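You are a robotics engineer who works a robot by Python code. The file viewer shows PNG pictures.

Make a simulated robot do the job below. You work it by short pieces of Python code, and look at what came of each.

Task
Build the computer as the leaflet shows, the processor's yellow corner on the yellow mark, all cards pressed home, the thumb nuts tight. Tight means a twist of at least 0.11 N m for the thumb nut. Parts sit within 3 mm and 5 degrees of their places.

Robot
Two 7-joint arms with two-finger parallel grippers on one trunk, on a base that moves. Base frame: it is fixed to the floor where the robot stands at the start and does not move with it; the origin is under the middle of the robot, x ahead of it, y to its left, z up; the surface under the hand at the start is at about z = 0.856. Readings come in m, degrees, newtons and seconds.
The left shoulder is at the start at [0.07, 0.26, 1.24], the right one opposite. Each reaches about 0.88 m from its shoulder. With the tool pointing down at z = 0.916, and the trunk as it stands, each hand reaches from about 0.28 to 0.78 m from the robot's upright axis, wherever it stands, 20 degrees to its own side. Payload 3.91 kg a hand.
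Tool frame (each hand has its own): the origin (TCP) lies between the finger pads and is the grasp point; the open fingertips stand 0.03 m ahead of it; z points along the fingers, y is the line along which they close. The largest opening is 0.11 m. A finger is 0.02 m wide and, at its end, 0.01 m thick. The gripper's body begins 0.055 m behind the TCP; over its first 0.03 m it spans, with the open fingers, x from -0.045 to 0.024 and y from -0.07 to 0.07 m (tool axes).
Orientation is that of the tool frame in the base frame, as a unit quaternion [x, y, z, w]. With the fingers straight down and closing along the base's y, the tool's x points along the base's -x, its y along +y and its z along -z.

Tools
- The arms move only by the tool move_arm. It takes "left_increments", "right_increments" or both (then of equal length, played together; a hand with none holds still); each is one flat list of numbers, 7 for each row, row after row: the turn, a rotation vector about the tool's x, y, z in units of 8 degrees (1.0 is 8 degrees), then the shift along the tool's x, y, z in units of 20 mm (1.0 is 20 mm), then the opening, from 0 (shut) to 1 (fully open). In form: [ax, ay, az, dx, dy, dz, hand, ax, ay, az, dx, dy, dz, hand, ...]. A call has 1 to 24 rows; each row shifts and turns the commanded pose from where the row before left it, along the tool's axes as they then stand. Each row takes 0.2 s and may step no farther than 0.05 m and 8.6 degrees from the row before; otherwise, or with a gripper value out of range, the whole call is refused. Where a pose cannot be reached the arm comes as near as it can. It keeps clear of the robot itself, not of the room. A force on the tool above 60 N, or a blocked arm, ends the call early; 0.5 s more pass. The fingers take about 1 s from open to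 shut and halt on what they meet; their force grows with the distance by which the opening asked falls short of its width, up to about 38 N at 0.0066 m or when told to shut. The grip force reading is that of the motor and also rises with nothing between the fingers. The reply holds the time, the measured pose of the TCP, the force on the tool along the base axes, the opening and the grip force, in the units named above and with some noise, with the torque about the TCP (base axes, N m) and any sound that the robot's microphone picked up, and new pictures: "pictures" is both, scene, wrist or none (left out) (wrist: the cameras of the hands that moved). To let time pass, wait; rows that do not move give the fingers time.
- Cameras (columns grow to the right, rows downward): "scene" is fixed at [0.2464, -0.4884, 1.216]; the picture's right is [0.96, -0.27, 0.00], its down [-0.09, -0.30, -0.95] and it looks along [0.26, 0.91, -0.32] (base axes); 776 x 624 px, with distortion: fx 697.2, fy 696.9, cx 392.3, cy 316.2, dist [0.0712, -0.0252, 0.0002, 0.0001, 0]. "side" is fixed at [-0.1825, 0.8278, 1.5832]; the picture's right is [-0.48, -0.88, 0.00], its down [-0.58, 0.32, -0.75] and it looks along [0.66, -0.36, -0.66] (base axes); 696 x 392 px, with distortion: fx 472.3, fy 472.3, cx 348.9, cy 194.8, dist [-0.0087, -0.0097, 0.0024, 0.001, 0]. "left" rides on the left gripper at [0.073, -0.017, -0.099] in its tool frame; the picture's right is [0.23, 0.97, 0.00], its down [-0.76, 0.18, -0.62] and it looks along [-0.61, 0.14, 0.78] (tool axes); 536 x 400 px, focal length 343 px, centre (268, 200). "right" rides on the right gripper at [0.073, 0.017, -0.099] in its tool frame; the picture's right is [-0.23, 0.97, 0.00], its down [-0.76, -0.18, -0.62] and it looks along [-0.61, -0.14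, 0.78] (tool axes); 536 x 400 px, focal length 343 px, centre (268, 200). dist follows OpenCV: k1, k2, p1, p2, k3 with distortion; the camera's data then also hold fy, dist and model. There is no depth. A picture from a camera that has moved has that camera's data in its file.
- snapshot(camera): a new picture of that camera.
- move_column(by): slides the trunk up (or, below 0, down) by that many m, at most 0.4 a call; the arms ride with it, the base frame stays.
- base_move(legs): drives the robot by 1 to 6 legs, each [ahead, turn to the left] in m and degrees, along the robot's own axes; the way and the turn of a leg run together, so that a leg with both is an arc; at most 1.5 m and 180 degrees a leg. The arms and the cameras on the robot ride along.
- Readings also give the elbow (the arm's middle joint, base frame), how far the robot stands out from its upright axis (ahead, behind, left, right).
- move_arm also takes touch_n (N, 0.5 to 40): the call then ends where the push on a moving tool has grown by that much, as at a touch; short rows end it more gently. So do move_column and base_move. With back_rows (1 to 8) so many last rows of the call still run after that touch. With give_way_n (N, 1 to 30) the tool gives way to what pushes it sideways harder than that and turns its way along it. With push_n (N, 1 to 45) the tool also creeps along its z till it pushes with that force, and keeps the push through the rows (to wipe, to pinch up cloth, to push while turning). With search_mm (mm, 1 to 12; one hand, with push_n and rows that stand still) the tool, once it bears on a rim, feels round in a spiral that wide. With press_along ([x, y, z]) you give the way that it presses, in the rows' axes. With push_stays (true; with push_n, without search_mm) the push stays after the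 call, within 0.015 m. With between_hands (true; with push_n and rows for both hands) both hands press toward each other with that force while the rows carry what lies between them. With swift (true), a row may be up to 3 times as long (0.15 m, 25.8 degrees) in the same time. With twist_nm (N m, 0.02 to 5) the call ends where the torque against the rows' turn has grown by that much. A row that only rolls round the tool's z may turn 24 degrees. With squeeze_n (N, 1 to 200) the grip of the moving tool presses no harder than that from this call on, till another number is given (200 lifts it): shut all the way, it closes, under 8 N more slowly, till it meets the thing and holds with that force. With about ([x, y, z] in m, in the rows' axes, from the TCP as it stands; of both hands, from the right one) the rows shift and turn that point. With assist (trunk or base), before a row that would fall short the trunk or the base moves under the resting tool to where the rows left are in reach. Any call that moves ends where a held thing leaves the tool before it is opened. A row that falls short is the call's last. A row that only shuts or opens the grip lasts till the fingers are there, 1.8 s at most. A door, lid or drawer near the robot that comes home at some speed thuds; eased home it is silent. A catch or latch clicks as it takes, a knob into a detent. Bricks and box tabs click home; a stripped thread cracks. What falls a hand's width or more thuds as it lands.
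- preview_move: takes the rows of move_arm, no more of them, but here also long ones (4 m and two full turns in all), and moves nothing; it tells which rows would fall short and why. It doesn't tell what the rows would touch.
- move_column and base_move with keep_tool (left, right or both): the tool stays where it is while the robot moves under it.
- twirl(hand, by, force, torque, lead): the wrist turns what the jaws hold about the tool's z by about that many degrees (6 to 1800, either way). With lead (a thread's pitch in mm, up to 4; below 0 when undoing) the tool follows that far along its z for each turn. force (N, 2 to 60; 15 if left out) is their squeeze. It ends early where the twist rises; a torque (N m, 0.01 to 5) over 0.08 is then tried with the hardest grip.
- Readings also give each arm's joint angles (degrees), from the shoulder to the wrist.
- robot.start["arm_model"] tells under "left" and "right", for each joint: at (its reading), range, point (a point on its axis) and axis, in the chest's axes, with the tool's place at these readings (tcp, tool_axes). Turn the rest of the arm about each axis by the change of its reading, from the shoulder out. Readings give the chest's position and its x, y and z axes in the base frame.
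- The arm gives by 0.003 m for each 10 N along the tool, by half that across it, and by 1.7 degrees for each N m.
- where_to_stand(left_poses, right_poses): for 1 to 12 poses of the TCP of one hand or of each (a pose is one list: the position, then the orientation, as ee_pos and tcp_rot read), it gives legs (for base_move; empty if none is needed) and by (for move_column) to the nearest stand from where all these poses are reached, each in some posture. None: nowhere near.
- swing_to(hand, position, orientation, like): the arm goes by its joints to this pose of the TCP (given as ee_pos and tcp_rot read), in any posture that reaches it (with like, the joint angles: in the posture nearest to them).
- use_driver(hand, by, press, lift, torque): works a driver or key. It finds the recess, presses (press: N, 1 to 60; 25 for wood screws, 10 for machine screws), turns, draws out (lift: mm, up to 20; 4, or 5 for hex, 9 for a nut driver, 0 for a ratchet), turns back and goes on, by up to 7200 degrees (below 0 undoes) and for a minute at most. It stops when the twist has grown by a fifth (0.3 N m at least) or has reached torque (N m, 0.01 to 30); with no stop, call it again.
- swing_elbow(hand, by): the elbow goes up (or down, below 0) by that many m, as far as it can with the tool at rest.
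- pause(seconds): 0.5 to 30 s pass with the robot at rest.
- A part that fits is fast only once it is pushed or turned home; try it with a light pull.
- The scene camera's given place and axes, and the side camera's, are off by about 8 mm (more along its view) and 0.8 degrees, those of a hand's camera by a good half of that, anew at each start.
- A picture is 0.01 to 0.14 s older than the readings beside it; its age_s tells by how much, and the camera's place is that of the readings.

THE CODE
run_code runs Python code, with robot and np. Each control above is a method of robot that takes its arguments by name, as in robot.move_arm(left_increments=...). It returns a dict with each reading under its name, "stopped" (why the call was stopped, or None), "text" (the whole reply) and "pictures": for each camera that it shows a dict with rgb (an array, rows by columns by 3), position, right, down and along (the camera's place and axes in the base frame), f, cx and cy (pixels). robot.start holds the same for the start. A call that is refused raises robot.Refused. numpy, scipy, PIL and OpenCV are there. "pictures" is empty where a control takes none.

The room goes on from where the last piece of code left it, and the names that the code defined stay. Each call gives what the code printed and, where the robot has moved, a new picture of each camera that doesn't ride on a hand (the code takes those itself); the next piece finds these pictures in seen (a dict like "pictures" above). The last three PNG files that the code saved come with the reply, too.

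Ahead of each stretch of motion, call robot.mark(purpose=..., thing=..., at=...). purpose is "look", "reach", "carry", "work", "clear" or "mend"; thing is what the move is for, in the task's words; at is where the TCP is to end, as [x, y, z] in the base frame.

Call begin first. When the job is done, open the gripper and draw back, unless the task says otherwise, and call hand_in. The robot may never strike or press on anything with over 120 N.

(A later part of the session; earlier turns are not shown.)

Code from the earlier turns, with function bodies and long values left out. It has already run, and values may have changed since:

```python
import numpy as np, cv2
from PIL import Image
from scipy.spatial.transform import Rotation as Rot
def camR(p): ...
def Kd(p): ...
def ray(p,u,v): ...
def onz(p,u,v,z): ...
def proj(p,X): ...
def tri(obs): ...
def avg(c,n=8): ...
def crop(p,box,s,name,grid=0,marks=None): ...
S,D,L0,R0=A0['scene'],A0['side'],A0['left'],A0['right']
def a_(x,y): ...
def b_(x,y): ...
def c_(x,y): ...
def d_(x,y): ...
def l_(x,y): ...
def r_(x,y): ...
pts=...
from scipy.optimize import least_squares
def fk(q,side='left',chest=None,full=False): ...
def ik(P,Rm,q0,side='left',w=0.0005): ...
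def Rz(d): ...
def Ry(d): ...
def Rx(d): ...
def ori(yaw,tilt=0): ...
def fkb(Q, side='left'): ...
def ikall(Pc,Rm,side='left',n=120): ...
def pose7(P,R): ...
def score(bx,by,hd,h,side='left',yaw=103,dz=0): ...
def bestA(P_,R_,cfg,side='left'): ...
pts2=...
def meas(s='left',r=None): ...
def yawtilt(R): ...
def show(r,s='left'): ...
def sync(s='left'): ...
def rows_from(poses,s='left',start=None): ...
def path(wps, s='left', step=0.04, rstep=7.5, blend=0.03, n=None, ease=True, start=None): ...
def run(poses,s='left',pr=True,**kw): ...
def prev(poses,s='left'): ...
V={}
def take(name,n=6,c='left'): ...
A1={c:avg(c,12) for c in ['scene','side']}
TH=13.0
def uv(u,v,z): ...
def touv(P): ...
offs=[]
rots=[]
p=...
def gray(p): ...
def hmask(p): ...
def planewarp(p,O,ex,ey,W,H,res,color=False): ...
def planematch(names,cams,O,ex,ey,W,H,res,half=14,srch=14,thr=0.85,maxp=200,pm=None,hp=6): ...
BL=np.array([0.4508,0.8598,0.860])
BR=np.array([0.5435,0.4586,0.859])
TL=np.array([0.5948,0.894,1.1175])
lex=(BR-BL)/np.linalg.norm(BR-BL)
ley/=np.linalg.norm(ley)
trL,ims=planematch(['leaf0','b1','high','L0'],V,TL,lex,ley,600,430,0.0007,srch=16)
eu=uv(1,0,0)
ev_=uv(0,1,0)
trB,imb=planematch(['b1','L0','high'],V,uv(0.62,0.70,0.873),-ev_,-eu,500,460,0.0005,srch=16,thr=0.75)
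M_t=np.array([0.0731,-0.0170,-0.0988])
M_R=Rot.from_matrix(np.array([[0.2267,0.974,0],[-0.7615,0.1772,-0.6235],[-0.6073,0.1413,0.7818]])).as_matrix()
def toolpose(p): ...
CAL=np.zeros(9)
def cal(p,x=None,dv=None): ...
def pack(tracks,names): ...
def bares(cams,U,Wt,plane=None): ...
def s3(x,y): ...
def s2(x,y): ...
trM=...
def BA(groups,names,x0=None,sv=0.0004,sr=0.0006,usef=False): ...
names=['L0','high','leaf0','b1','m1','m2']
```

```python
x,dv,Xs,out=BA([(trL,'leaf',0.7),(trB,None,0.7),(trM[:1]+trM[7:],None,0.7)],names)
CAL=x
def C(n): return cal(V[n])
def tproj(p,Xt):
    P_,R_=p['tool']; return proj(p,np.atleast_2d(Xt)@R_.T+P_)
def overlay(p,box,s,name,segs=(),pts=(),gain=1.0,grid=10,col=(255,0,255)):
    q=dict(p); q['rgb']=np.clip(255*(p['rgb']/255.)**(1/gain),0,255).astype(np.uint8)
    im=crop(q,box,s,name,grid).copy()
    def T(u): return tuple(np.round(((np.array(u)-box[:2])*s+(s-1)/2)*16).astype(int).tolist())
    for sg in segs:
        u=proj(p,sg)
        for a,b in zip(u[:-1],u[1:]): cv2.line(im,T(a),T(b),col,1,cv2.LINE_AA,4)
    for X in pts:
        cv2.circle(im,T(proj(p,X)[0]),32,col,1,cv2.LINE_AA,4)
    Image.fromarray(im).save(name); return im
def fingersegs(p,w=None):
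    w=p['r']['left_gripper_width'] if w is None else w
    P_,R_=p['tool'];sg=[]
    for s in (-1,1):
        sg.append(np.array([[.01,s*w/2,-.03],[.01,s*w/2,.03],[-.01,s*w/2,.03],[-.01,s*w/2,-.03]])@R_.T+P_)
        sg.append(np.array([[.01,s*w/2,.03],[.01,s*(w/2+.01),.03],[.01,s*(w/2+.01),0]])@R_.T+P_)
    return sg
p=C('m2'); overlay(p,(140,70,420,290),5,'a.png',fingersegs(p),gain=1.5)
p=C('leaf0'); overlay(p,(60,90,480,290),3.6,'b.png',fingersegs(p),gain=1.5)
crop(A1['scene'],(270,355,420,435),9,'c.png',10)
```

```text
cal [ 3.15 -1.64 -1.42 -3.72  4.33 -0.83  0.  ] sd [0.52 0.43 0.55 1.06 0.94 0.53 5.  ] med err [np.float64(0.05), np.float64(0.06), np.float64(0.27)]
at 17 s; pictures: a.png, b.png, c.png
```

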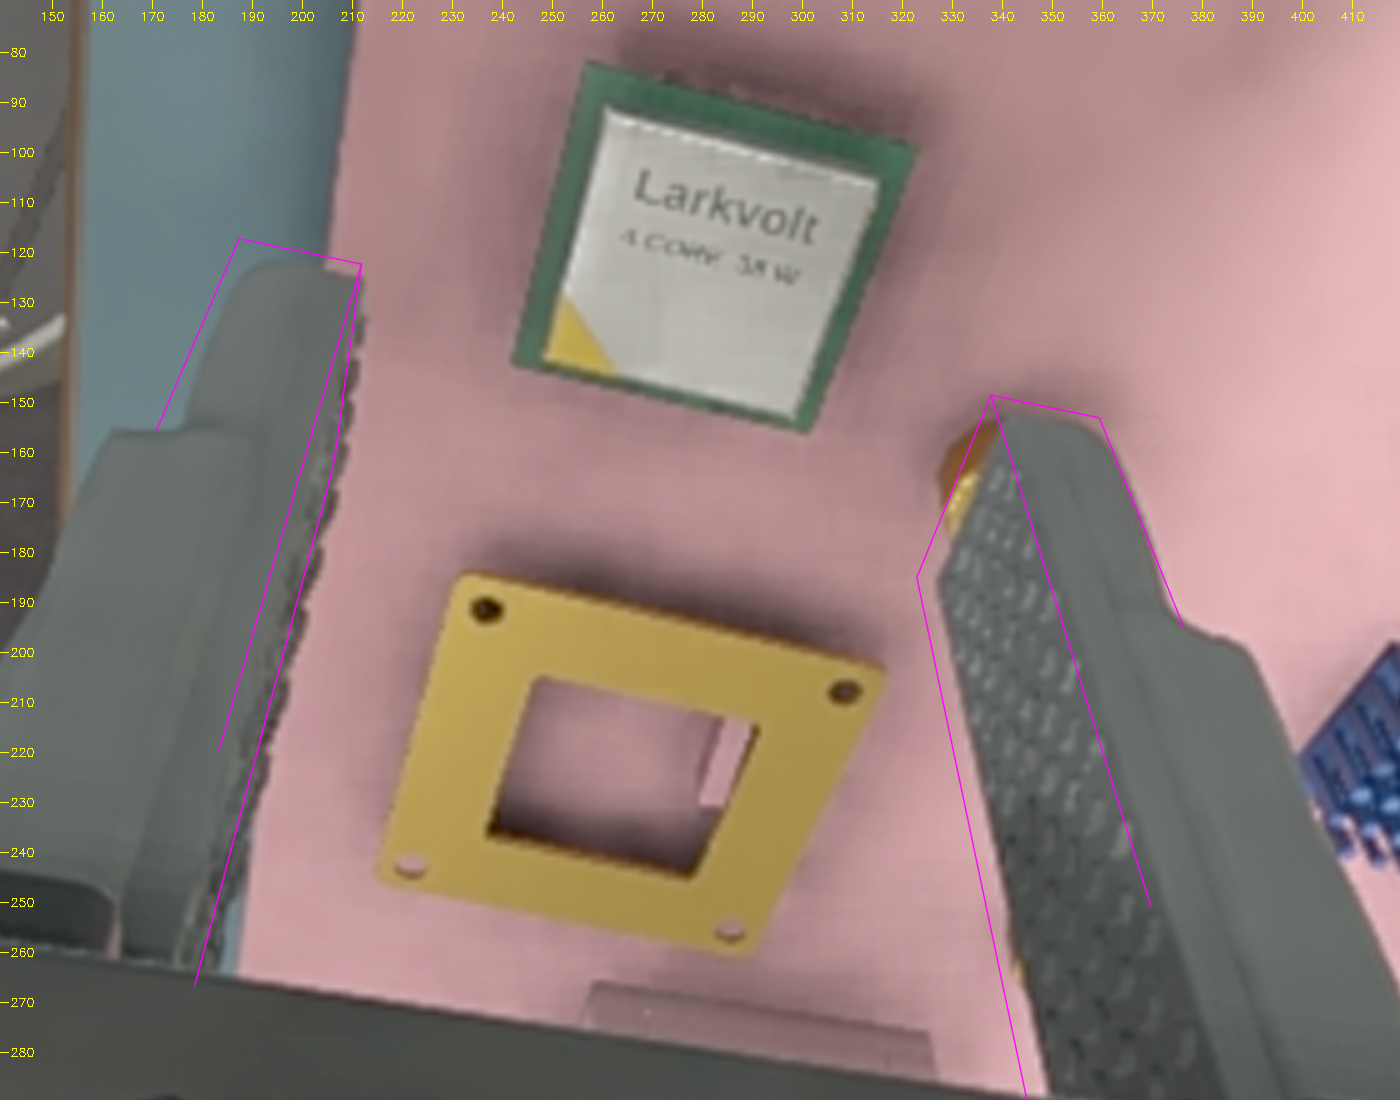

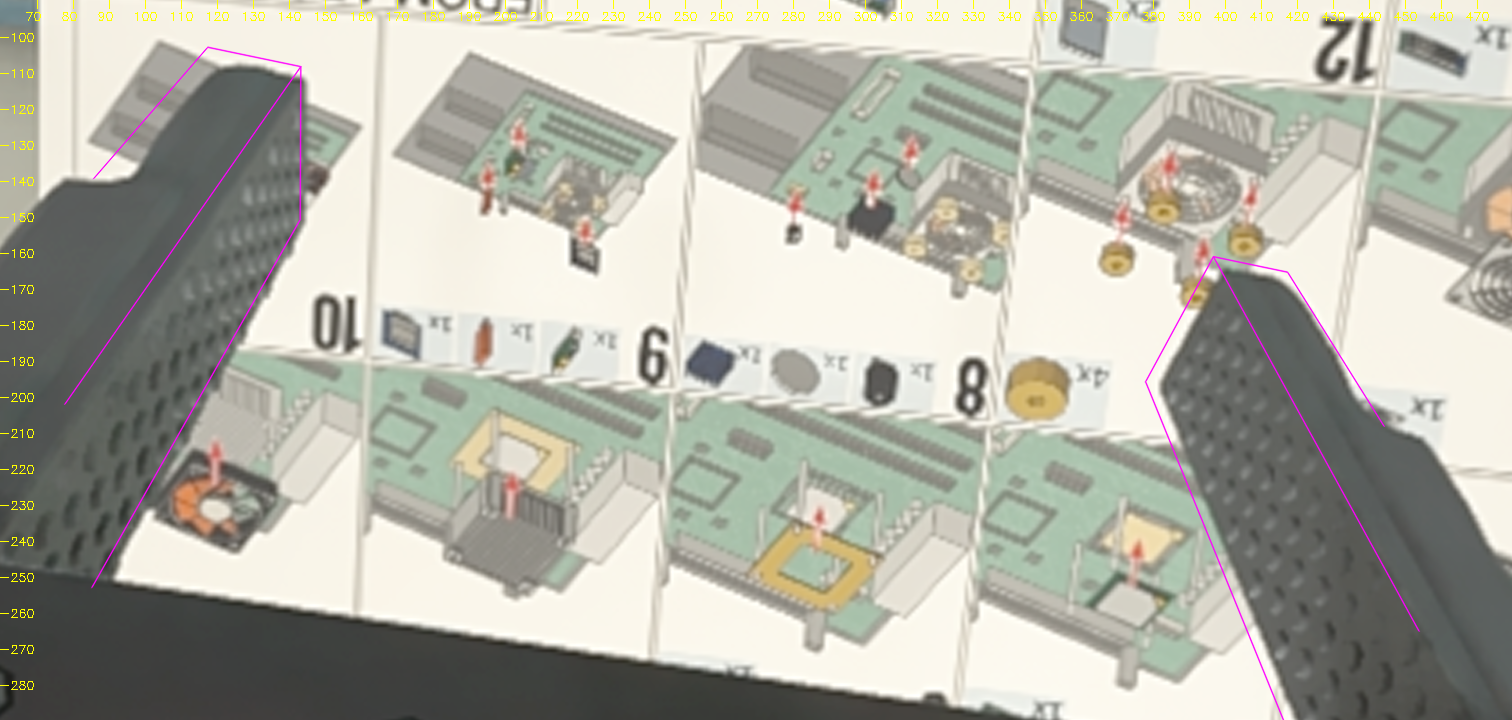

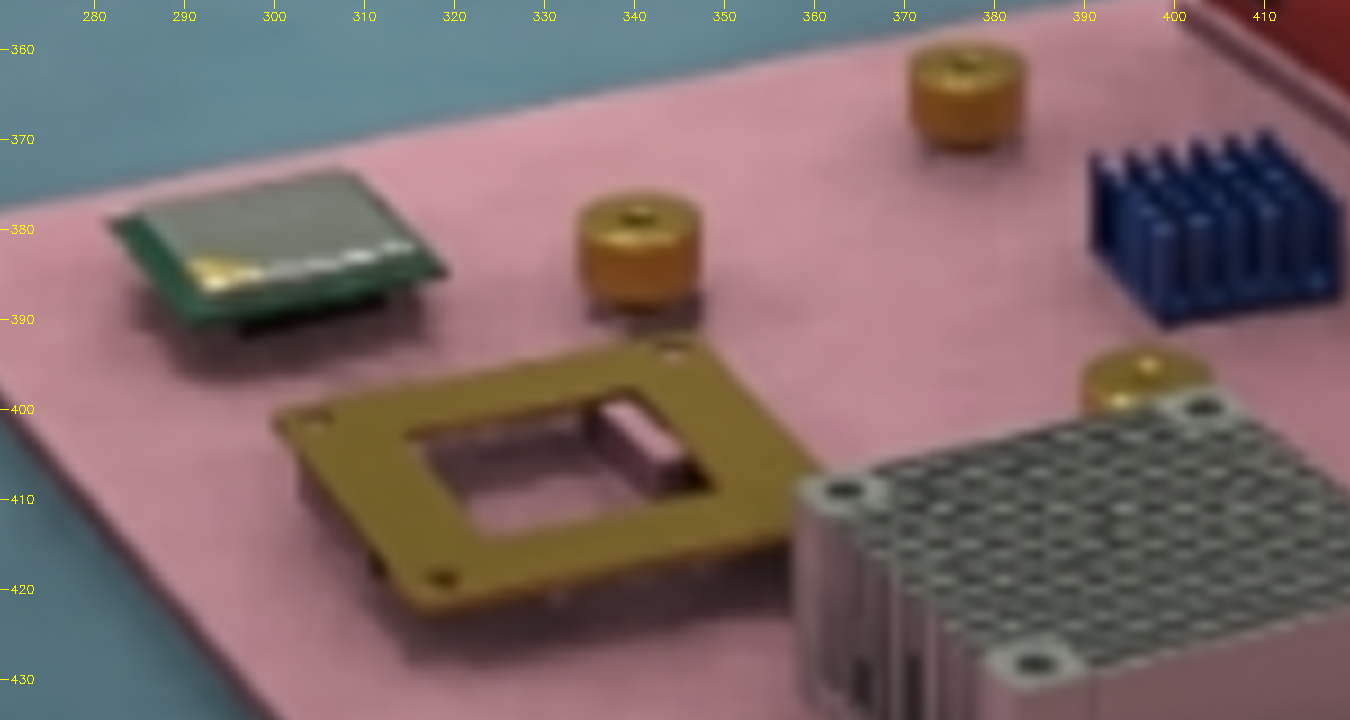

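```python
V['scene']=A1['scene'];V['side']=A1['side'];V['R0']=dict(R0)
FIX={'scene':np.zeros(6),'side':np.zeros(6),'R0':np.zeros(6)}
def calfix(p,dv):
    q=dict(p); q['position']=np.array(p['position'])+dv[:3]
    Rc=Rot.from_matrix(camR(p)).as_matrix()@Rot.from_rotvec(dv[3:]).as_matrix().T
    q['right'],q['down'],q['along']=Rc; return q
def kind(n):
    return 'scene' if n.startswith('scene') else 'side' if n.startswith('side') else 'R0' if n=='R0' else None
def C(n):
    k=kind(n)
    return calfix(V[n],FIX[k]) if k else cal(V[n])
def normuv(n,q):
    if kind(n) in('scene','side'):
        K,d=Kd(V[n]); return cv2.undistortPoints(np.array([[q]],float),K,d)[0,0]
    return (np.array(q)-[267.5,199.5])/342.9
def pack(tracks,names):
    U=np.zeros((len(tracks),len(names),2));Wt=np.zeros((len(tracks),len(names)))
    for i,t in enumerate(tracks):
        for n,q in t.items():
            if n in names: U[i,names.index(n)]=normuv(n,q);Wt[i,names.index(n)]=1
    k=Wt.sum(1)>1
    return U[k],Wt[k]
def bares(cams,n,Wt,plane=None):
    C_=np.array([c['position'] for c in cams]);R_=np.array([camR(c) for c in cams]);f=np.array([c['f'] for c in cams])
    d=np.einsum('vji,pvj->pvi',R_,np.concatenate([n,np.ones(n.shape[:2]+(1,))],2)); d/=np.linalg.norm(d,axis=2,keepdims=True)
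    w=Wt.copy()
    for it in range(2):
        M=(np.eye(3)-d[...,None]*d[...,None,:])*w[...,None,None]
        A_=M.sum(1);b=np.einsum('pvij,vj->pi',M,C_)
        if plane is not None: A_=A_+1e4*np.outer(plane[0],plane[0]);b=b+1e4*plane[0]*plane[1]
        X=np.linalg.solve(A_,b[...,None])[...,0]
        c=np.einsum('vij,pvj->pvi',R_,X[:,None]-C_[None]); w=Wt*(0.25/np.linalg.norm(c,axis=2)*f/343)**2
    e=(c[...,:2]/c[...,2:]-n)*f[None,:,None]
    return e[Wt>0],X
def BA(groups,names,sv=0.0004,sr=0.0006):
    G=[(pack(t,names),pl,sg) for t,pl,sg in groups]; nv=len(names)
    sc=np.array([np.r_[[0.008]*3,[0.014]*3] if kind(n) else np.r_[[sv]*3,[sr]*3] for n in names])
    def un(z):
        x=np.zeros(9);x[:6]=z[:6]*1e-3
        return x,z[6:6+6*nv].reshape(nv,6)*sc,z[6+6*nv:]
    def f(z,ret=False):
        x,dv,pl=un(z); cams=[calfix(V[n],dv[i]) if kind(n) else cal(V[n],x,dv[i]) for i,n in enumerate(names)]
        out=[];Xs=[]
        for (U,Wt),p_,sg in G:
            plane=None
            if p_=='leaf':
                n_=np.cross(lex,ley)+pl[0]*1e-2*lex+pl[1]*1e-2*ley;n_/=np.linalg.norm(n_);plane=(n_,n_@TL+pl[2]*1e-3)
            if p_=='board': plane=(np.array([0,0,1.]),0.8695+pl[3]*1e-3)
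            e,X=bares(cams,U,Wt,plane);out.append(e);Xs.append(X)
        if ret: return out,Xs
        ee=[]
        for e,g in zip(out,G):
            s=np.linalg.norm(e,axis=1,keepdims=True)/g[2]+1e-9
            ee.append((e/g[2]*np.sqrt(np.log1p(s*s))/s).ravel())
        return np.concatenate(ee+[z[:3]/4,z[3:6]/7,z[6:6+6*nv],pl*0.01])
    z0=np.zeros(6+6*nv+4); z0[:6]=CAL[:6]*1e3
    for i,n in enumerate(names):
        if kind(n): z0[6+6*i:12+6*i]=FIX[kind(n)]/sc[i]
    s=least_squares(f,z0,max_nfev=60); x,dv,pl=un(s.x); out,Xs=f(s.x,True)
    cov=np.linalg.inv(s.jac.T@s.jac)
    print('cal',(x[:6]*1e3).round(2),'sd',np.sqrt(np.diag(cov))[:6].round(2),'pl',pl.round(2),'med err',[float(np.median(np.linalg.norm(e,axis=1)).round(2)) for e in out])
    return x,dict(zip(names,dv)),Xs,out
def nm(p): return 'scene' if p is S else 'side' if p is D else 'L0' if p is L0 else 'R0'
trR=[{nm(p):np.array([u,v]) for p,u,v in o} for k,o in {**pts,**pts2}.items() if k not in('cpu','frame','sock','yel','chip','nutA','nutB','postFL','postFR','postBL','postBR')]
def c9(x,y): return np.array([270+(x-4)/9,355+(y-4)/9])
def m5(x,y): return np.array([140+(x-2)/5,70+(y-2)/5])
trM2=[dict(trM[0],scene=c9(967,66),side=np.array(b_(459,680)[1:])),
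      dict(trM[1],scene=c9(639,218),side=np.array(b_(640,733)[1:])),
      {'L0':s2(17,55),'m1':s3(723,756),'m2':m5(844,691),'scene':c9(675,350)},
      {'m1':s3(559,723),'m2':m5(486,609),'scene':c9(314,416)},
      {'m2':m5(411,864),'scene':c9(443,578)},
      {'m1':s3(489,377),'m2':s3(661,13),'scene':np.array(a_(20,302)[1:]),'side':np.array(b_(692,978)[1:])},
      {'m1':s3(570,634),'m2':m5(541,359),'scene':c9(211,283)},
      {'m1':s3(692,655),'m2':m5(806,434),'scene':c9(448,268)}]
for k,t in zip(['postFR','postBR','postBL','postFL'],trM[8:]):
    trM2.append(dict(t,**{nm(p):np.array([u,v]) for p,u,v in pts[k][:2]}))
names=['L0','high','leaf0','b1','m1','m2','scene','side','R0']
x,dv,Xs,out=BA([(trL,'leaf',0.4),(trB,None,0.4),(trM2,None,0.5),(trR,None,1.0)],names)
CAL=x
for k in FIX: FIX[k]=dv[k]
for n in names: print(n,(dv[n]*1e3).round(2))
# refine with leaflet matches in the fixed cameras
cams={n:C(n) for n in names}
trL2,ims=planematch(['side','scene','high','leaf0'],cams,TL,lex,ley,420,300,0.001,half=16,srch=8,thr=0.75)
print(len(trL2),[sum(n in t for t in trL2) for n in ['side','scene','high','leaf0']])
x,dv,Xs,out=BA([(trL,'leaf',0.4),(trB,None,0.4),(trM2,None,0.5),(trR,None,1.0),(trL2,'leaf',0.6)],names)
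CAL=x
for k in FIX: FIX[k]=dv[k]
for n in names: print(n,(dv[n]*1e3).round(2))
print(np.array([touv(X) for X in Xs[2]]).round(4)); print(out[2].round(1).tolist())
for k,X in zip([k for k in {**pts,**pts2} if k not in('cpu','frame','sock','yel','chip','nutA','nutB','postFL','postFR','postBL','postBR')],Xs[3]): print(k,touv(X).round(4))
```

```text
cal [ 4.24 -2.03 -1.24 -2.27  5.3  -0.03] sd [0.42 0.37 0.48 0.8  0.82 0.49] pl [0.49 0.48 8.42 0.  ] med err [0.05, 0.06, 0.41, 0.3]
L0 [-0.17 -0.28 -1.04 -0.41  0.56  0.07]
high [ 0.22  0.13  0.89  0.39 -0.34  0.05]
leaf0 [-0.14  0.04  0.31  0.07 -0.12 -0.13]
b1 [ 0.31 -0.26  0.12 -0.29 -0.18  0.05]
m1 [-0.3  -0.25  0.06 -0.1   0.12 -0.03]
m2 [ 0.06  0.63 -0.32  0.14  0.02  0.02]
scene [11.22 -3.13  4.89 -5.38 -7.73  5.18]
side [-5.28  2.93 -0.47  2.76 -1.5  -0.67]
R0 [ 1.39 -0.97  0.78  1.52  5.9   1.51]
206 [193, 17, 179, 133]
cal [ 4.53 -2.15 -1.32 -1.84  5.44  0.78] sd [0.35 0.35 0.4  0.62 0.71 0.43] pl [0.5  0.47 8.54 0.  ] med err [0.05, 0.06, 0.44, 0.29, 0.05]
L0 [-0.18 -0.34 -1.06 -0.44  0.58  0.07]
high [ 0.23  0.13  1.08  0.42 -0.39 -0.07]
leaf0 [-0.14  0.15  0.3   0.1  -0.08 -0.06]
b1 [ 0.33 -0.4   0.05 -0.33 -0.17 -0.03]
m1 [-0.34 -0.21  0.01 -0.08  0.13 -0.05]
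m2 [ 0.09  0.72 -0.37  0.16  0.03  0.03]
scene [12.81 -0.2   7.43 -8.35 -3.35  5.24]
side [-2.54  2.09 -1.91  2.05  0.6   0.22]
R0 [ 1.77  0.6  -0.08  1.03  6.61  1.99]
[[0.5394 0.2296 0.8664]
 [0.4729 0.2013 0.8665]
 [0.4618 0.1657 0.8634]
 [0.4115 0.1688 0.8637]
 [0.4086 0.1189 0.8635]
 [0.3853 0.2728 0.8538]
 [0.4119 0.2082 0.8667]
 [0.4456 0.2038 0.8632]
 [0.4747 0.5796 0.9248]
 [0.5247 0.5808 0.9243]
 [0.5231 0.6309 0.9242]
 [0.4729 0.6291 0.9242]]
[[-1.1, 1.2], [-0.9, 0.3], [-0.3, -0.3], [-0.1, -1.2], [0.2, -0.4], [0.2, -0.6], [-0.5, 0.4], [-0.1, -0.5], [0.0, -0.1], [0.3, -0.4], [-0.7, 0.1], [0.0, 0.1], [0.0, -0.3], [-0.0, -0.0], [-0.0, 0.3], [-0.1, -0.3], [0.1, 0.0], [-0.1, -0.0], [0.1, -0.0], [0.2, 1.1], [0.4, -0.8], [-1.0, 0.6], [0.1, 0.0], [-0.3, -0.4], [0.4, 0.4], [-0.3, 0.1], [-0.7, 0.5], [0.4, -0.4], [0.3, 0.2], [-0.5, 0.0], [-0.0, -0.2], [-0.2, -0.4], [-0.1, -0.3], [-0.2, 0.7], [-0.3, -0.1], [-0.1, 0.1], [-0.2, 0.0], [-0.2, 0.6], [-0.3, -0.1], [0.4, -0.2], [0.2, 0.4], [-0.5, 0.3], [-0.0, 0.2], [-0.0, -0.6], [-0.2, 1.1]]
matFR [ 0.3842 -0.1386  0.8527]
matFL [0.3863 0.2731 0.8539]
matBL [0.7226 0.2751 0.859 ]
matBR [ 0.7283 -0.1371  0.8508]
nutC [0.5107 0.124  0.8666]
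nutD [ 0.4622 -0.0059  0.8663]
fan [0.573  0.0369 0.8671]
grille [ 0.4343 -0.0848  0.8632]
hs1 [0.4971 0.0348 0.8812]
hs2 [0.4973 0.085  0.8807]
hs3 [0.4474 0.0845 0.8816]
hs4 [0.4468 0.0348 0.8813]
cap [ 0.563  -0.0377  0.8711]
orange [ 0.6229 -0.1024  0.8967]
leafBL [0.6367 0.7392 0.8557]
leafBR [0.6361 0.3217 0.8545]
leafTL [0.7869 0.7397 1.1125]
leafTR [0.7872 0.3188 1.1111]
trayBR [0.6144 0.3974 0.8555]
trayFL [0.3863 0.6881 0.8577]
trayFR [0.3971 0.3904 0.8568]
dr2TL [ 0.6997 -0.0426  0.9514]
dr2TR [ 0.6981 -0.1127  0.9514]
dr1TR [ 0.6991 -0.0127  0.9521]
bat [ 0.5637 -0.0999  0.8714]
wlanTL [ 0.6232 -0.0124  0.9036]
wlanTR [ 0.6223 -0.0524  0.9054]
ram1TL [0.5962 0.2546 0.8838]
ram1TR [0.5937 0.1216 0.8862]
ram2TL [0.6411 0.254  0.8843]
ram2TR [0.6392 0.1226 0.8843]
gpuTL [0.694  0.2572 0.922 ]
vrmTL [0.6304 0.0725 0.8872]
vrmTR [0.6294 0.0223 0.8893]
at 17 s; pictures: none, as the robot has not moved
```

```python
from scipy.ndimage import map_coordinates
def fproj(p,X):
    if 'dist' in p: return proj(p,X)
    c=(np.atleast_2d(X)-p['position'])@camR(p).T
    return np.c_[c[:,0]/c[:,2]*p['f']+p['cx'],c[:,1]/c[:,2]*p['f']+p['cy']]
def samp(p,U):
    im=p['rgb'].astype(np.float32); U=U.astype(np.float32)
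    return np.stack([map_coordinates(im[...,c],[U[...,1],U[...,0]],order=3,mode='nearest') for c in range(3)],-1)
def edgefit(model,par,free,cams,radii=(3,2,1.3,1.0),prior=None,pr=True,thr=4):
    # model(par,name)->list of polylines (3D); free: names of the parameters
    par=dict(par); p0=dict(par)
    def pts_(par,n,spec):
        sg=model(par,n); return np.array([np.array(sg[i][j])*(1-t)+np.array(sg[i][j+1])*t for i,j,t in spec])
    for rad in radii:
        data=[]
        for n,p in cams.items():
            sg=model(par,n);spec=[];nr=[]
            for i,pl in enumerate(sg):
                u=fproj(p,np.array(pl))
                for j in range(len(pl)-1):
                    d=u[j+1]-u[j];L=np.linalg.norm(d)
                    if L<1e-6: continue
                    m=max(1,int(L/2)); ts=(np.arange(m)+.5)/m
                    if L>8: ts=ts[(ts*L>1.5)&((1-ts)*L>1.5)]
                    for t in ts: spec.append((i,j,t));nr.append([-d[1]/L,d[0]/L])
            if not spec: continue
            nr=np.array(nr);U=fproj(p,pts_(par,n,spec))
            s=np.arange(-rad-.5,rad+.51,0.125)
            tg=np.c_[nr[:,1],-nr[:,0]]
            I=sum(samp(p,U[:,None]+s[None,:,None]*nr[:,None]+k*tg[:,None]) for k in(-.7,0,.7))/3
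            g=np.linalg.norm(I[:,8:]-I[:,:-8],axis=2); sc=s[4:-4]
            ismax=np.zeros_like(g,bool); ismax[:,1:-1]=(g[:,1:-1]>=g[:,:-2])&(g[:,1:-1]>=g[:,2:])
            k=np.argmax(g*ismax*np.exp(-.5*(sc/(rad*.9))**2),1); gi=g[np.arange(len(k)),k]
            ok=ismax[np.arange(len(k)),k]&(gi>thr)&(U[:,0]>1)&(U[:,1]>1)&(U[:,0]<p['rgb'].shape[1]-2)
            data.append((n,[sp for sp,o in zip(spec,ok) if o],nr[ok],(U+sc[k][:,None]*nr)[ok]))
        data=[d for d in data if len(d[1])]
        scl=np.array([1. if k.startswith('a') else 1e-3 for k in free])
        def f(z):
            q=dict(par); q.update({k:par[k]+z[i]*scl[i] for i,k in enumerate(free)})
            e=[((fproj(cams[n],pts_(q,n,sp))-Ut)*nr).sum(1) for n,sp,nr,Ut in data]
            e.append(np.array([(q[k]-p0[k])/(prior or {}).get(k,scl[i]*20) for i,k in enumerate(free)])*0.3)
            return np.concatenate(e)
        s_=least_squares(f,np.zeros(len(free)),loss='soft_l1',f_scale=0.25)
        par.update({k:par[k]+s_.x[i]*scl[i] for i,k in enumerate(free)})
    if pr: print({k:round(float(par[k]),2 if k.startswith('a') else 4) for k in free},'n',len(s_.fun),'med',np.median(abs(s_.fun)).round(2))
    return par
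def rect(u,v,z,a,su,sv,du=0,dv=0):
    # corners in base frame; order: (-,-),(+,-),(+,+),(-,+),(-,-) in the part's (u,v)
    c=np.array([[-1,-1],[1,-1],[1,1],[-1,1],[-1,-1]])*[su/2,sv/2]+[du,dv]
    return np.c_[c,np.zeros(5)]@Rz(TH+a).T+uv(u,v,z)
def circ(c,r,n=24,a0=0,a1=360):
    t=np.radians(np.linspace(a0,a1,n+1)+TH); return np.array(c)+np.c_[np.cos(t),np.sin(t),0*t]*r
def U_(n,x,y,z): return touv(onz(C(n),x,y,z)).round(4)
for z in (0.863,0.866):
    print([U_('m2',*m5(*q),z) for q in [(512,364),(806,434),(918,150),(586,62)]])
    print([U_('m2',*m5(*q),z) for q in [(541,359),(795,419),(875,195),(603,120)]])
def cpum(q,n):
    lid=rect(q['u'],q['v'],q['z2'],q['a'],q['b'],q['b']); top=rect(q['u'],q['v'],q['z1'],q['a'],q['s'],q['s']); bot=rect(q['u'],q['v'],q['z0'],q['a'],q['s'],q['s'])
    if n=='scene': return [lid[1:4],top[1:3],bot[[3,0,1]]]
    return [lid[[3,0,1]],top[:2],bot[2:4]]+([top[[3,0]],top[1:3]] if n=='m2' else [top[[3,0]]])
cams={n:C(n) for n in ['m2','m1','scene']}
cpu=edgefit(cpum,dict(u=.4278,v=.2225,a=-4,z2=.8665,z1=.8635,z0=.861,s=.036,b=.03),['u','v','a','z2','z1','z0','s','b'],cams,radii=(3,3,2,1.5,1,1))
overlay(cams['m2'],(225,65,345,170),7,'a.png',cpum(cpu,'m2'));overlay(cams['scene'],(275,365,330,400),14,'b.png',cpum(cpu,'scene'))
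```

```text
[array([0.4084, 0.204 , 0.863 ]), array([0.4453, 0.2025, 0.863 ]), array([0.4472, 0.24  , 0.863 ]), array([0.4097, 0.2414, 0.863 ])]
[array([0.4116, 0.2054, 0.863 ]), array([0.4434, 0.2042, 0.863 ]), array([0.4441, 0.2339, 0.863 ]), array([0.4128, 0.2356, 0.863 ])]
[array([0.4083, 0.2056, 0.866 ]), array([0.4446, 0.2042, 0.866 ]), array([0.4464, 0.241 , 0.866 ]), array([0.4096, 0.2424, 0.866 ])]
[array([0.4115, 0.2071, 0.866 ]), array([0.4427, 0.2059, 0.866 ]), array([0.4435, 0.2351, 0.866 ]), array([0.4126, 0.2367, 0.866 ])]
{'u': 0.4281, 'v': 0.2222, 'a': -2.05, 'z2': 0.8658, 'z1': 0.8596, 'z0': 0.8636, 's': 0.0385, 'b': 0.0314} n 293 med 0.17
at 17 s; pictures: a.png, b.png
```

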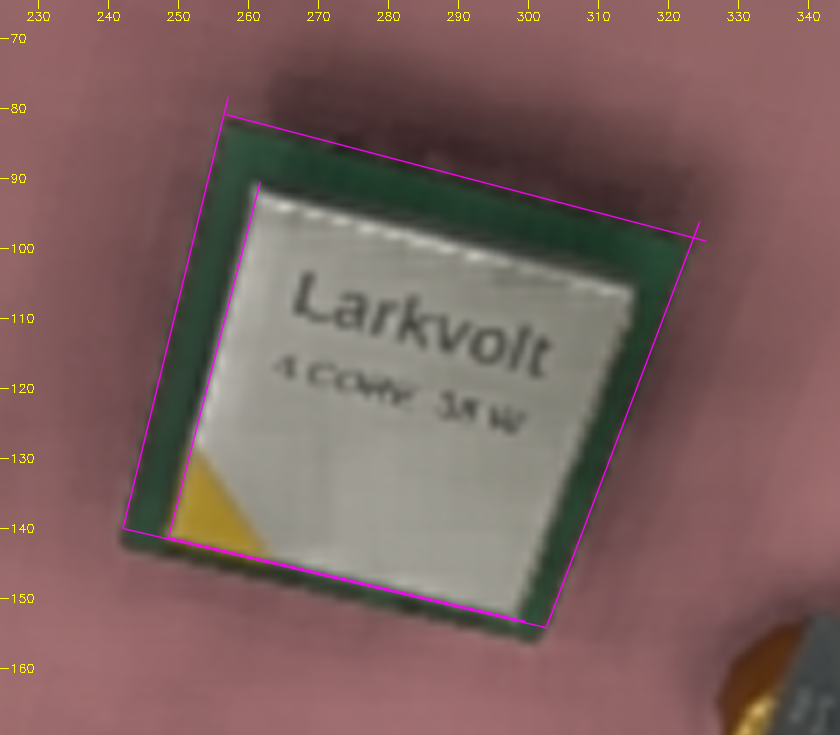

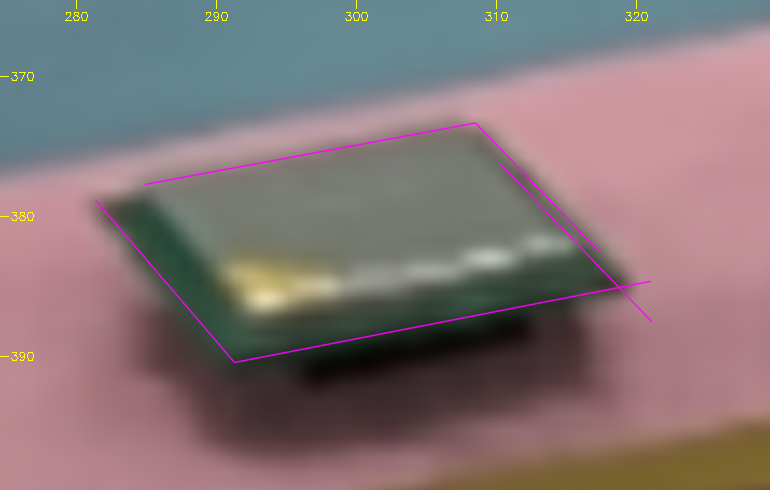

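```python
def ortho(n,uc,vc,z,size,name,res=None,gain=1.0,segs=(),sv=None,tick=0.01):
    p=C(n) if isinstance(n,str) else n; sv=sv or size; res=res or max(size,sv)/1000
    W=int(sv/res);H=int(size/res)
    im,mk=planewarp(p,uv(uc+size/2,vc+sv/2,z),-ev_,-eu,W,H,res,True)
    im=np.clip(255*(im/255.)**(1/gain),0,255).astype(np.uint8)
    for v in np.arange(np.ceil((vc-sv/2)/tick)*tick,vc+sv/2,tick):
        X=int(round((vc+sv/2-v)/res));cv2.line(im,(X,0),(X,8),(255,255,0),1);cv2.putText(im,f"{v*1000:.0f}",(X-12,20),0,0.4,(255,255,0),1)
    for u in np.arange(np.ceil((uc-size/2)/tick)*tick,uc+size/2,tick):
        Y=int(round((uc+size/2-u)/res));cv2.line(im,(0,Y),(8,Y),(255,255,0),1);cv2.putText(im,f"{u*1000:.0f}",(10,Y+4),0,0.4,(255,255,0),1)
    for sg in segs:
        q=np.array([touv(onz(p,*x,z)) for x in fproj(p,np.array(sg))])
        q=np.c_[(vc+sv/2-q[:,1])/res,(uc+size/2-q[:,0])/res]
        cv2.polylines(im,[np.round(q*16).astype(np.int32)],False,(255,0,255),1,cv2.LINE_AA,4)
    if name: Image.fromarray(im).save(name)
    return im
ortho('b1',0.499,0.605,0.873,0.08,'a.png',gain=1.8);ortho('L0',0.499,0.605,0.873,0.08,'b.png',gain=1.8)
ortho('b1',0.505,0.575,0.8685,0.23,'c.png',gain=1.4,sv=0.27,res=0.0002)
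print(np.percentile(Xs[1][:,2],[10,25,50,75,90]).round(4))
```

```text
[0.8678 0.8679 0.8682 0.8698 0.8735]
at 17 s; pictures: a.png, b.png, c.png
```

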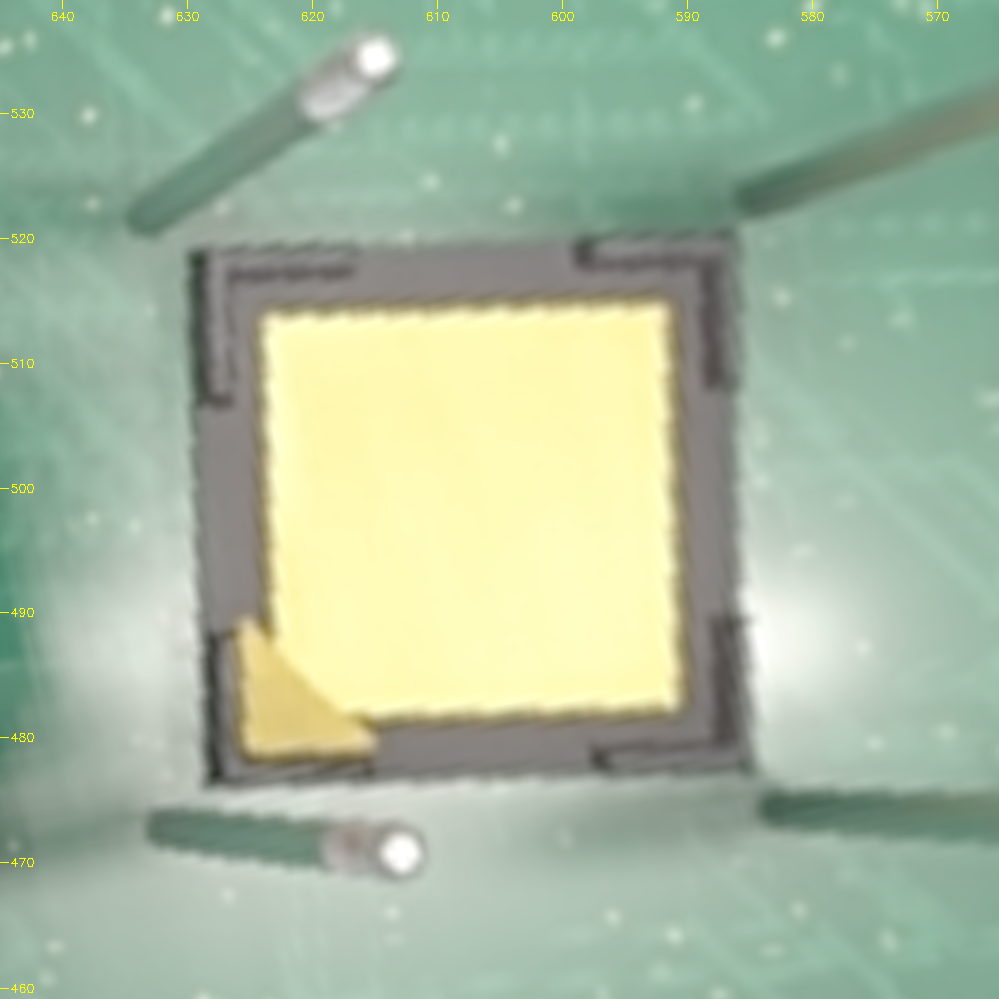

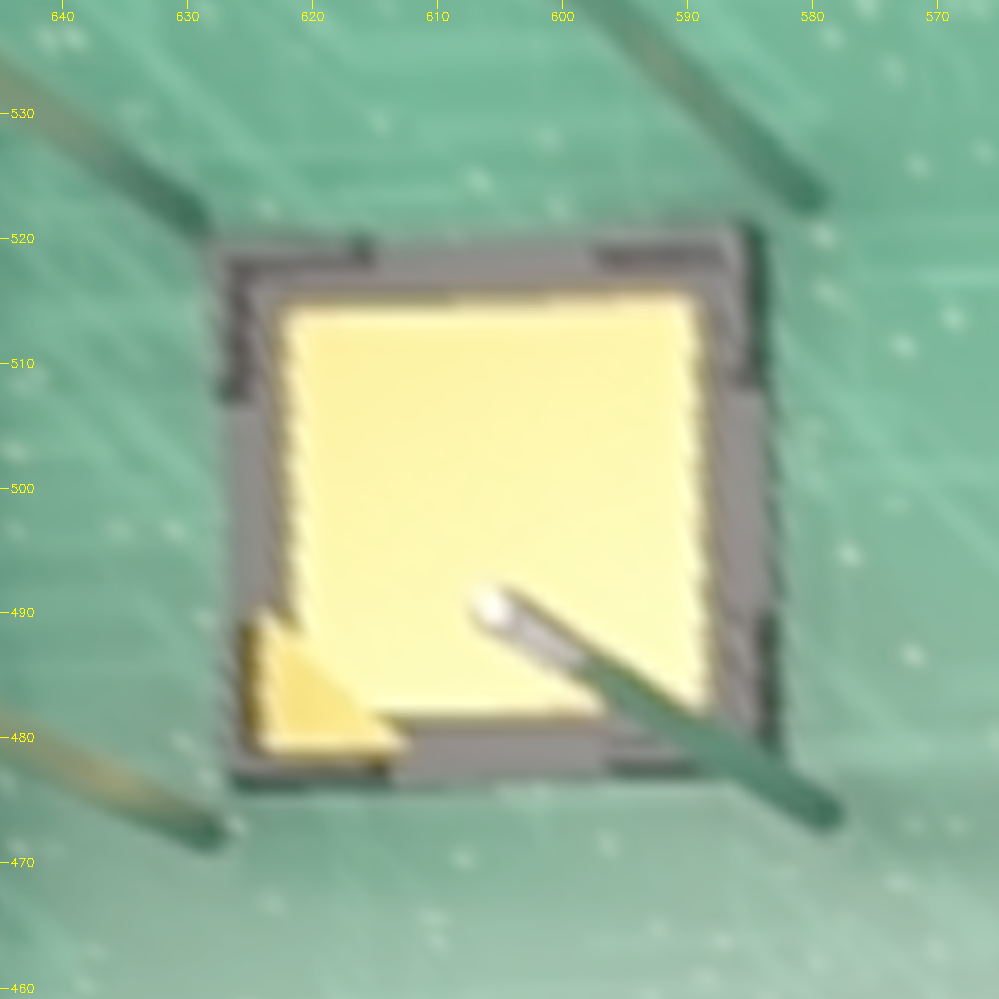

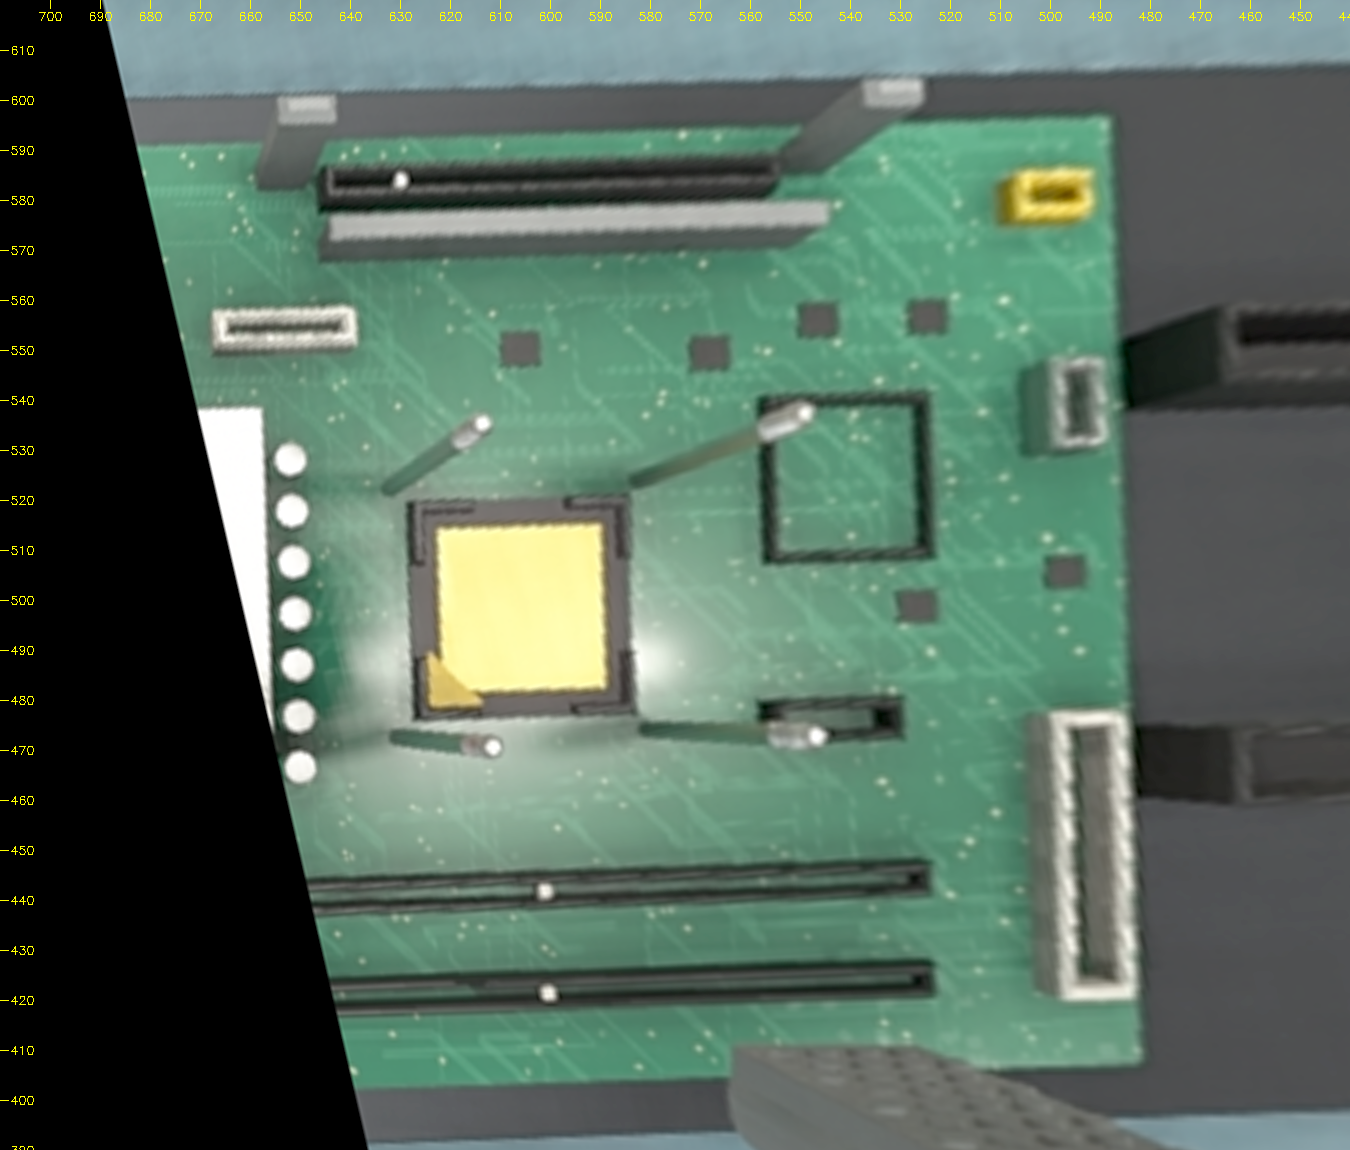

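```python
def cpum(q,n):
    lid=rect(q['u'],q['v'],q['z2'],q['a'],q['b'],q['b']); top=rect(q['u'],q['v'],q['z2']-q['hl'],q['a'],q['s'],q['s']); bot=rect(q['u'],q['v'],q['z2']-q['hl']-q['hp'],q['a'],q['s'],q['s'])
    if n=='scene': return [lid[1:4],bot[[3,0,1]]]
    return [lid[[0,1,2]],top[:2],bot[2:4],top[2:4]]+([top[[3,0]],top[1:3]] if n=='m2' else [top[[3,0]]])
cpu=edgefit(cpum,dict(u=.4277,v=.2223,a=-2.1,z2=.8665,hl=.0025,hp=.003,s=.0373,b=.031),['u','v','a','z2','hl','hp','s','b'],cams,radii=(1.2,1,1,1))
a=overlay(cams['m2'],(235,70,335,165),7,'a.png',[],gain=1.6);b=overlay(cams['m2'],(235,70,335,165),7,'a.png',cpum(cpu,'m2'),gain=1.6);Image.fromarray(np.hstack([a,b])).save('a.png')
a=overlay(cams['m1'],(180,163,245,225),11,'b.png',[],gain=1.6);b=overlay(cams['m1'],(180,163,245,225),11,'b.png',cpum(cpu,'m1'),gain=1.6);Image.fromarray(np.hstack([a,b])).save('b.png')
a=overlay(cams['scene'],(275,365,325,400),14,'c.png',[],gain=1.6);b=overlay(cams['scene'],(275,365,325,400),14,'c.png',cpum(cpu,'scene'),gain=1.6);Image.fromarray(np.hstack([a,b])).save('c.png')
```

```text
{'u': 0.428, 'v': 0.2211, 'a': -2.05, 'z2': 0.8648, 'hl': 0.0043, 'hp': 0.0, 's': 0.0385, 'b': 0.0302} n 333 med 0.13
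at 17 s; pictures: a.png, b.png, c.png
```

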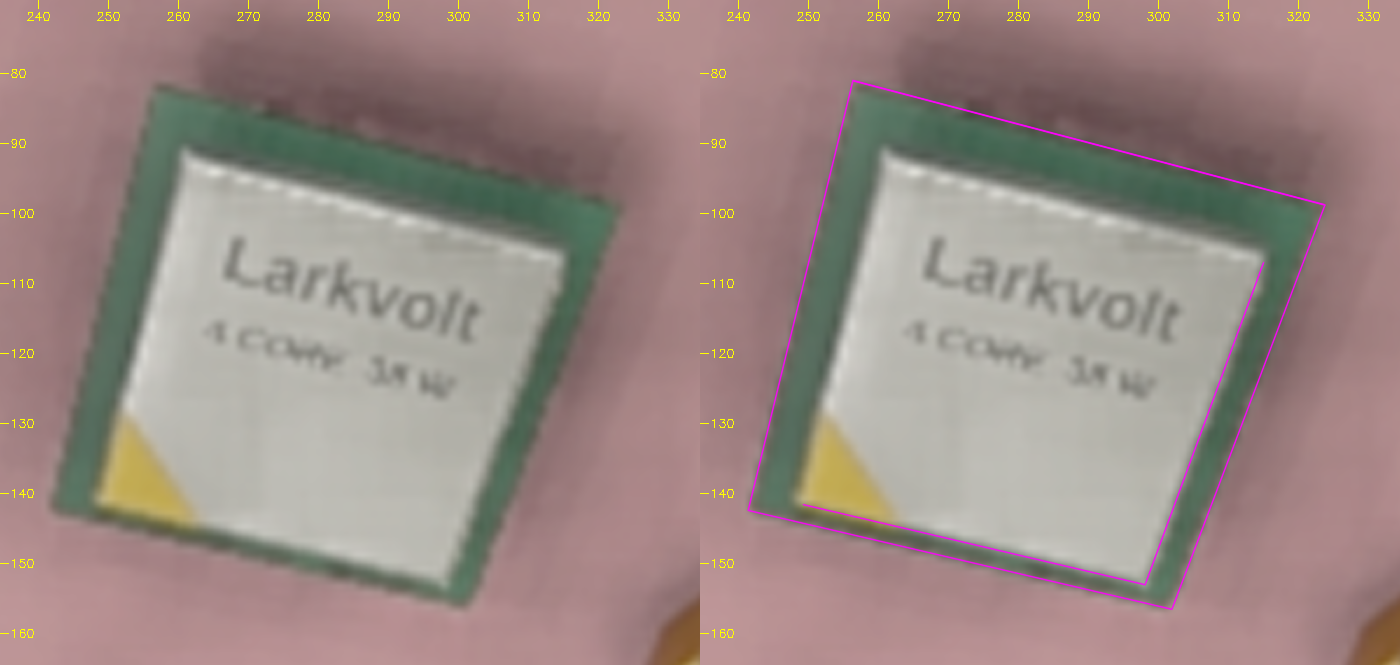

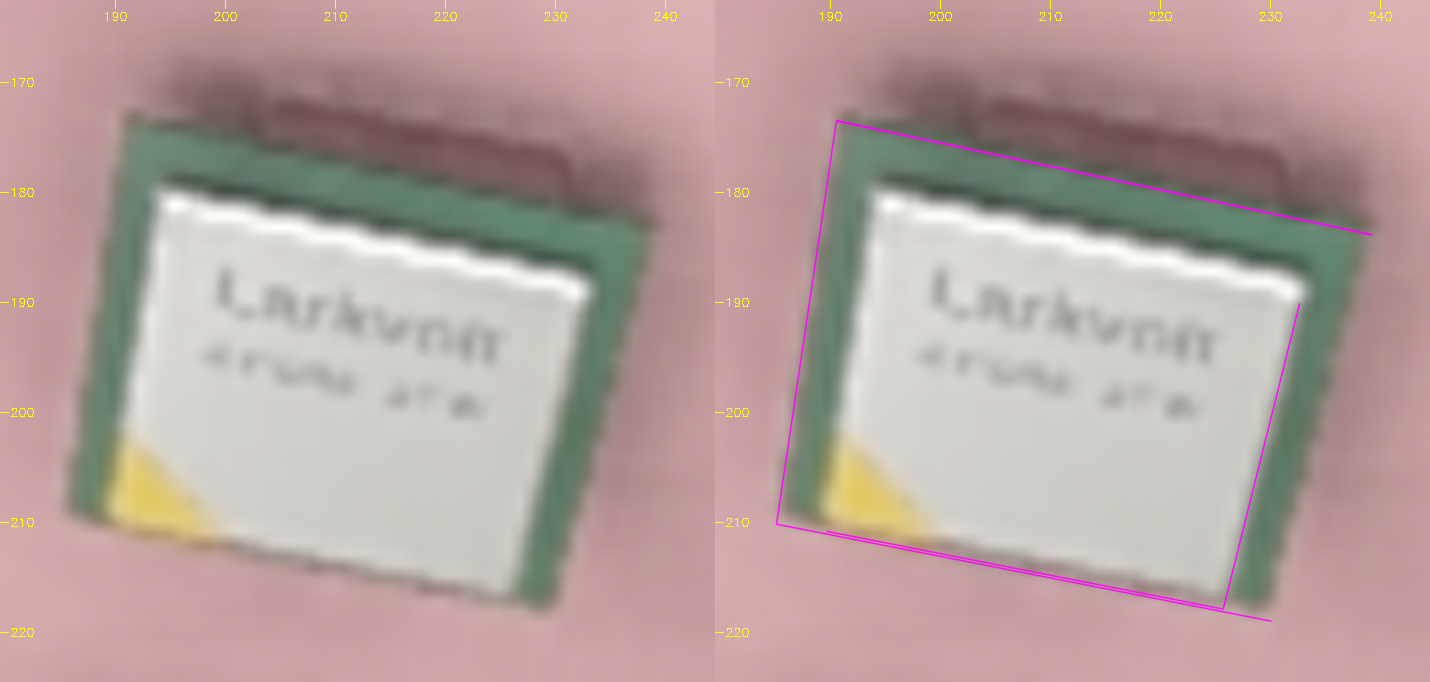

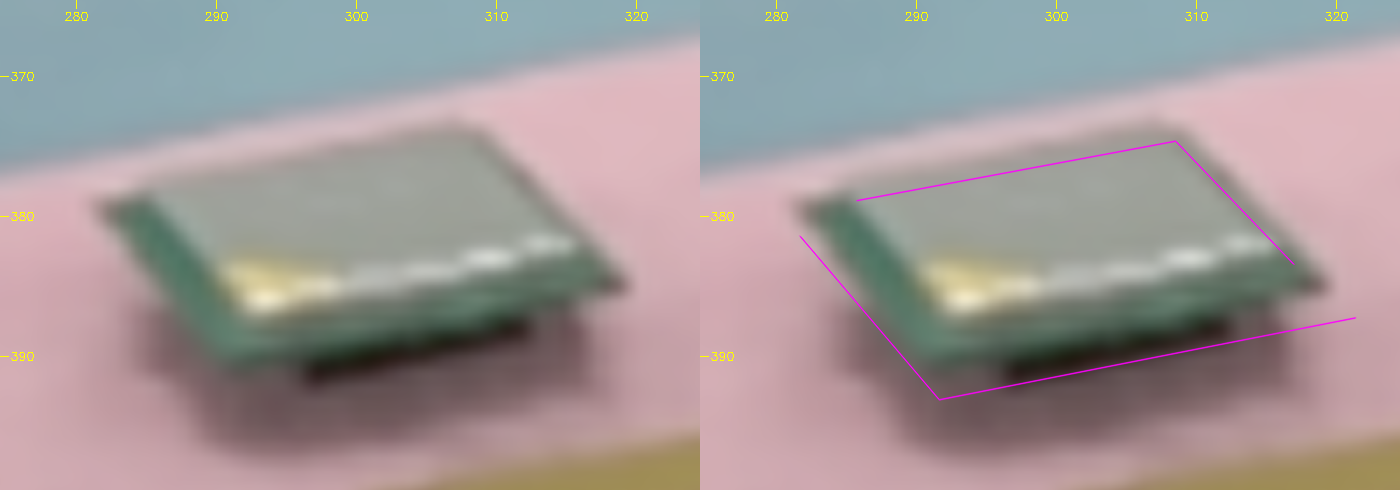

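```python
def fingm(q,n):
    p=FC[n]; w=p['r']['left_gripper_width']+q['dw']; P_,R_=p['tool']; sg=[]
    for s in (-1,1):
        y=q['y0']+s*w/2; xa=q['x0']+q['hx']; xb=q['x0']-q['hx']; z=q['zt']
        if s==1 or w>0.08: sg.append(np.array([[xa-.002,y,z],[xb+.002,y,z]]))
        if s==1 or w>0.08: sg.append(np.array([[xb,y,z-.002],[xb,y,z-.03]]))
        sg.append(np.array([[xa,y+s*.001,z],[xa,y+s*.005,z]]))
    return [g@R_.T+P_ for g in sg]
FC={n:C(n) for n in ['leaf0','m1','m2','high','b1']}
fg=edgefit(fingm,dict(y0=0,x0=0,hx=.0095,zt=.03,dw=0),['y0','x0','hx','zt','dw'],FC,radii=(4,3,2,1.5,1.5))
overlay(FC['m1'],(100,90,440,280),4.5,'a.png',fingm(fg,'m1'),gain=1.6)
overlay(FC['m2'],(160,100,400,280),6,'b.png',fingm(fg,'m2'),gain=1.6)
```

```text
{'y0': 0.0007, 'x0': 0.0001, 'hx': 0.0097, 'zt': 0.0304, 'dw': 0.0014} n 320 med 0.24
at 17 s; pictures: a.png, b.png
```

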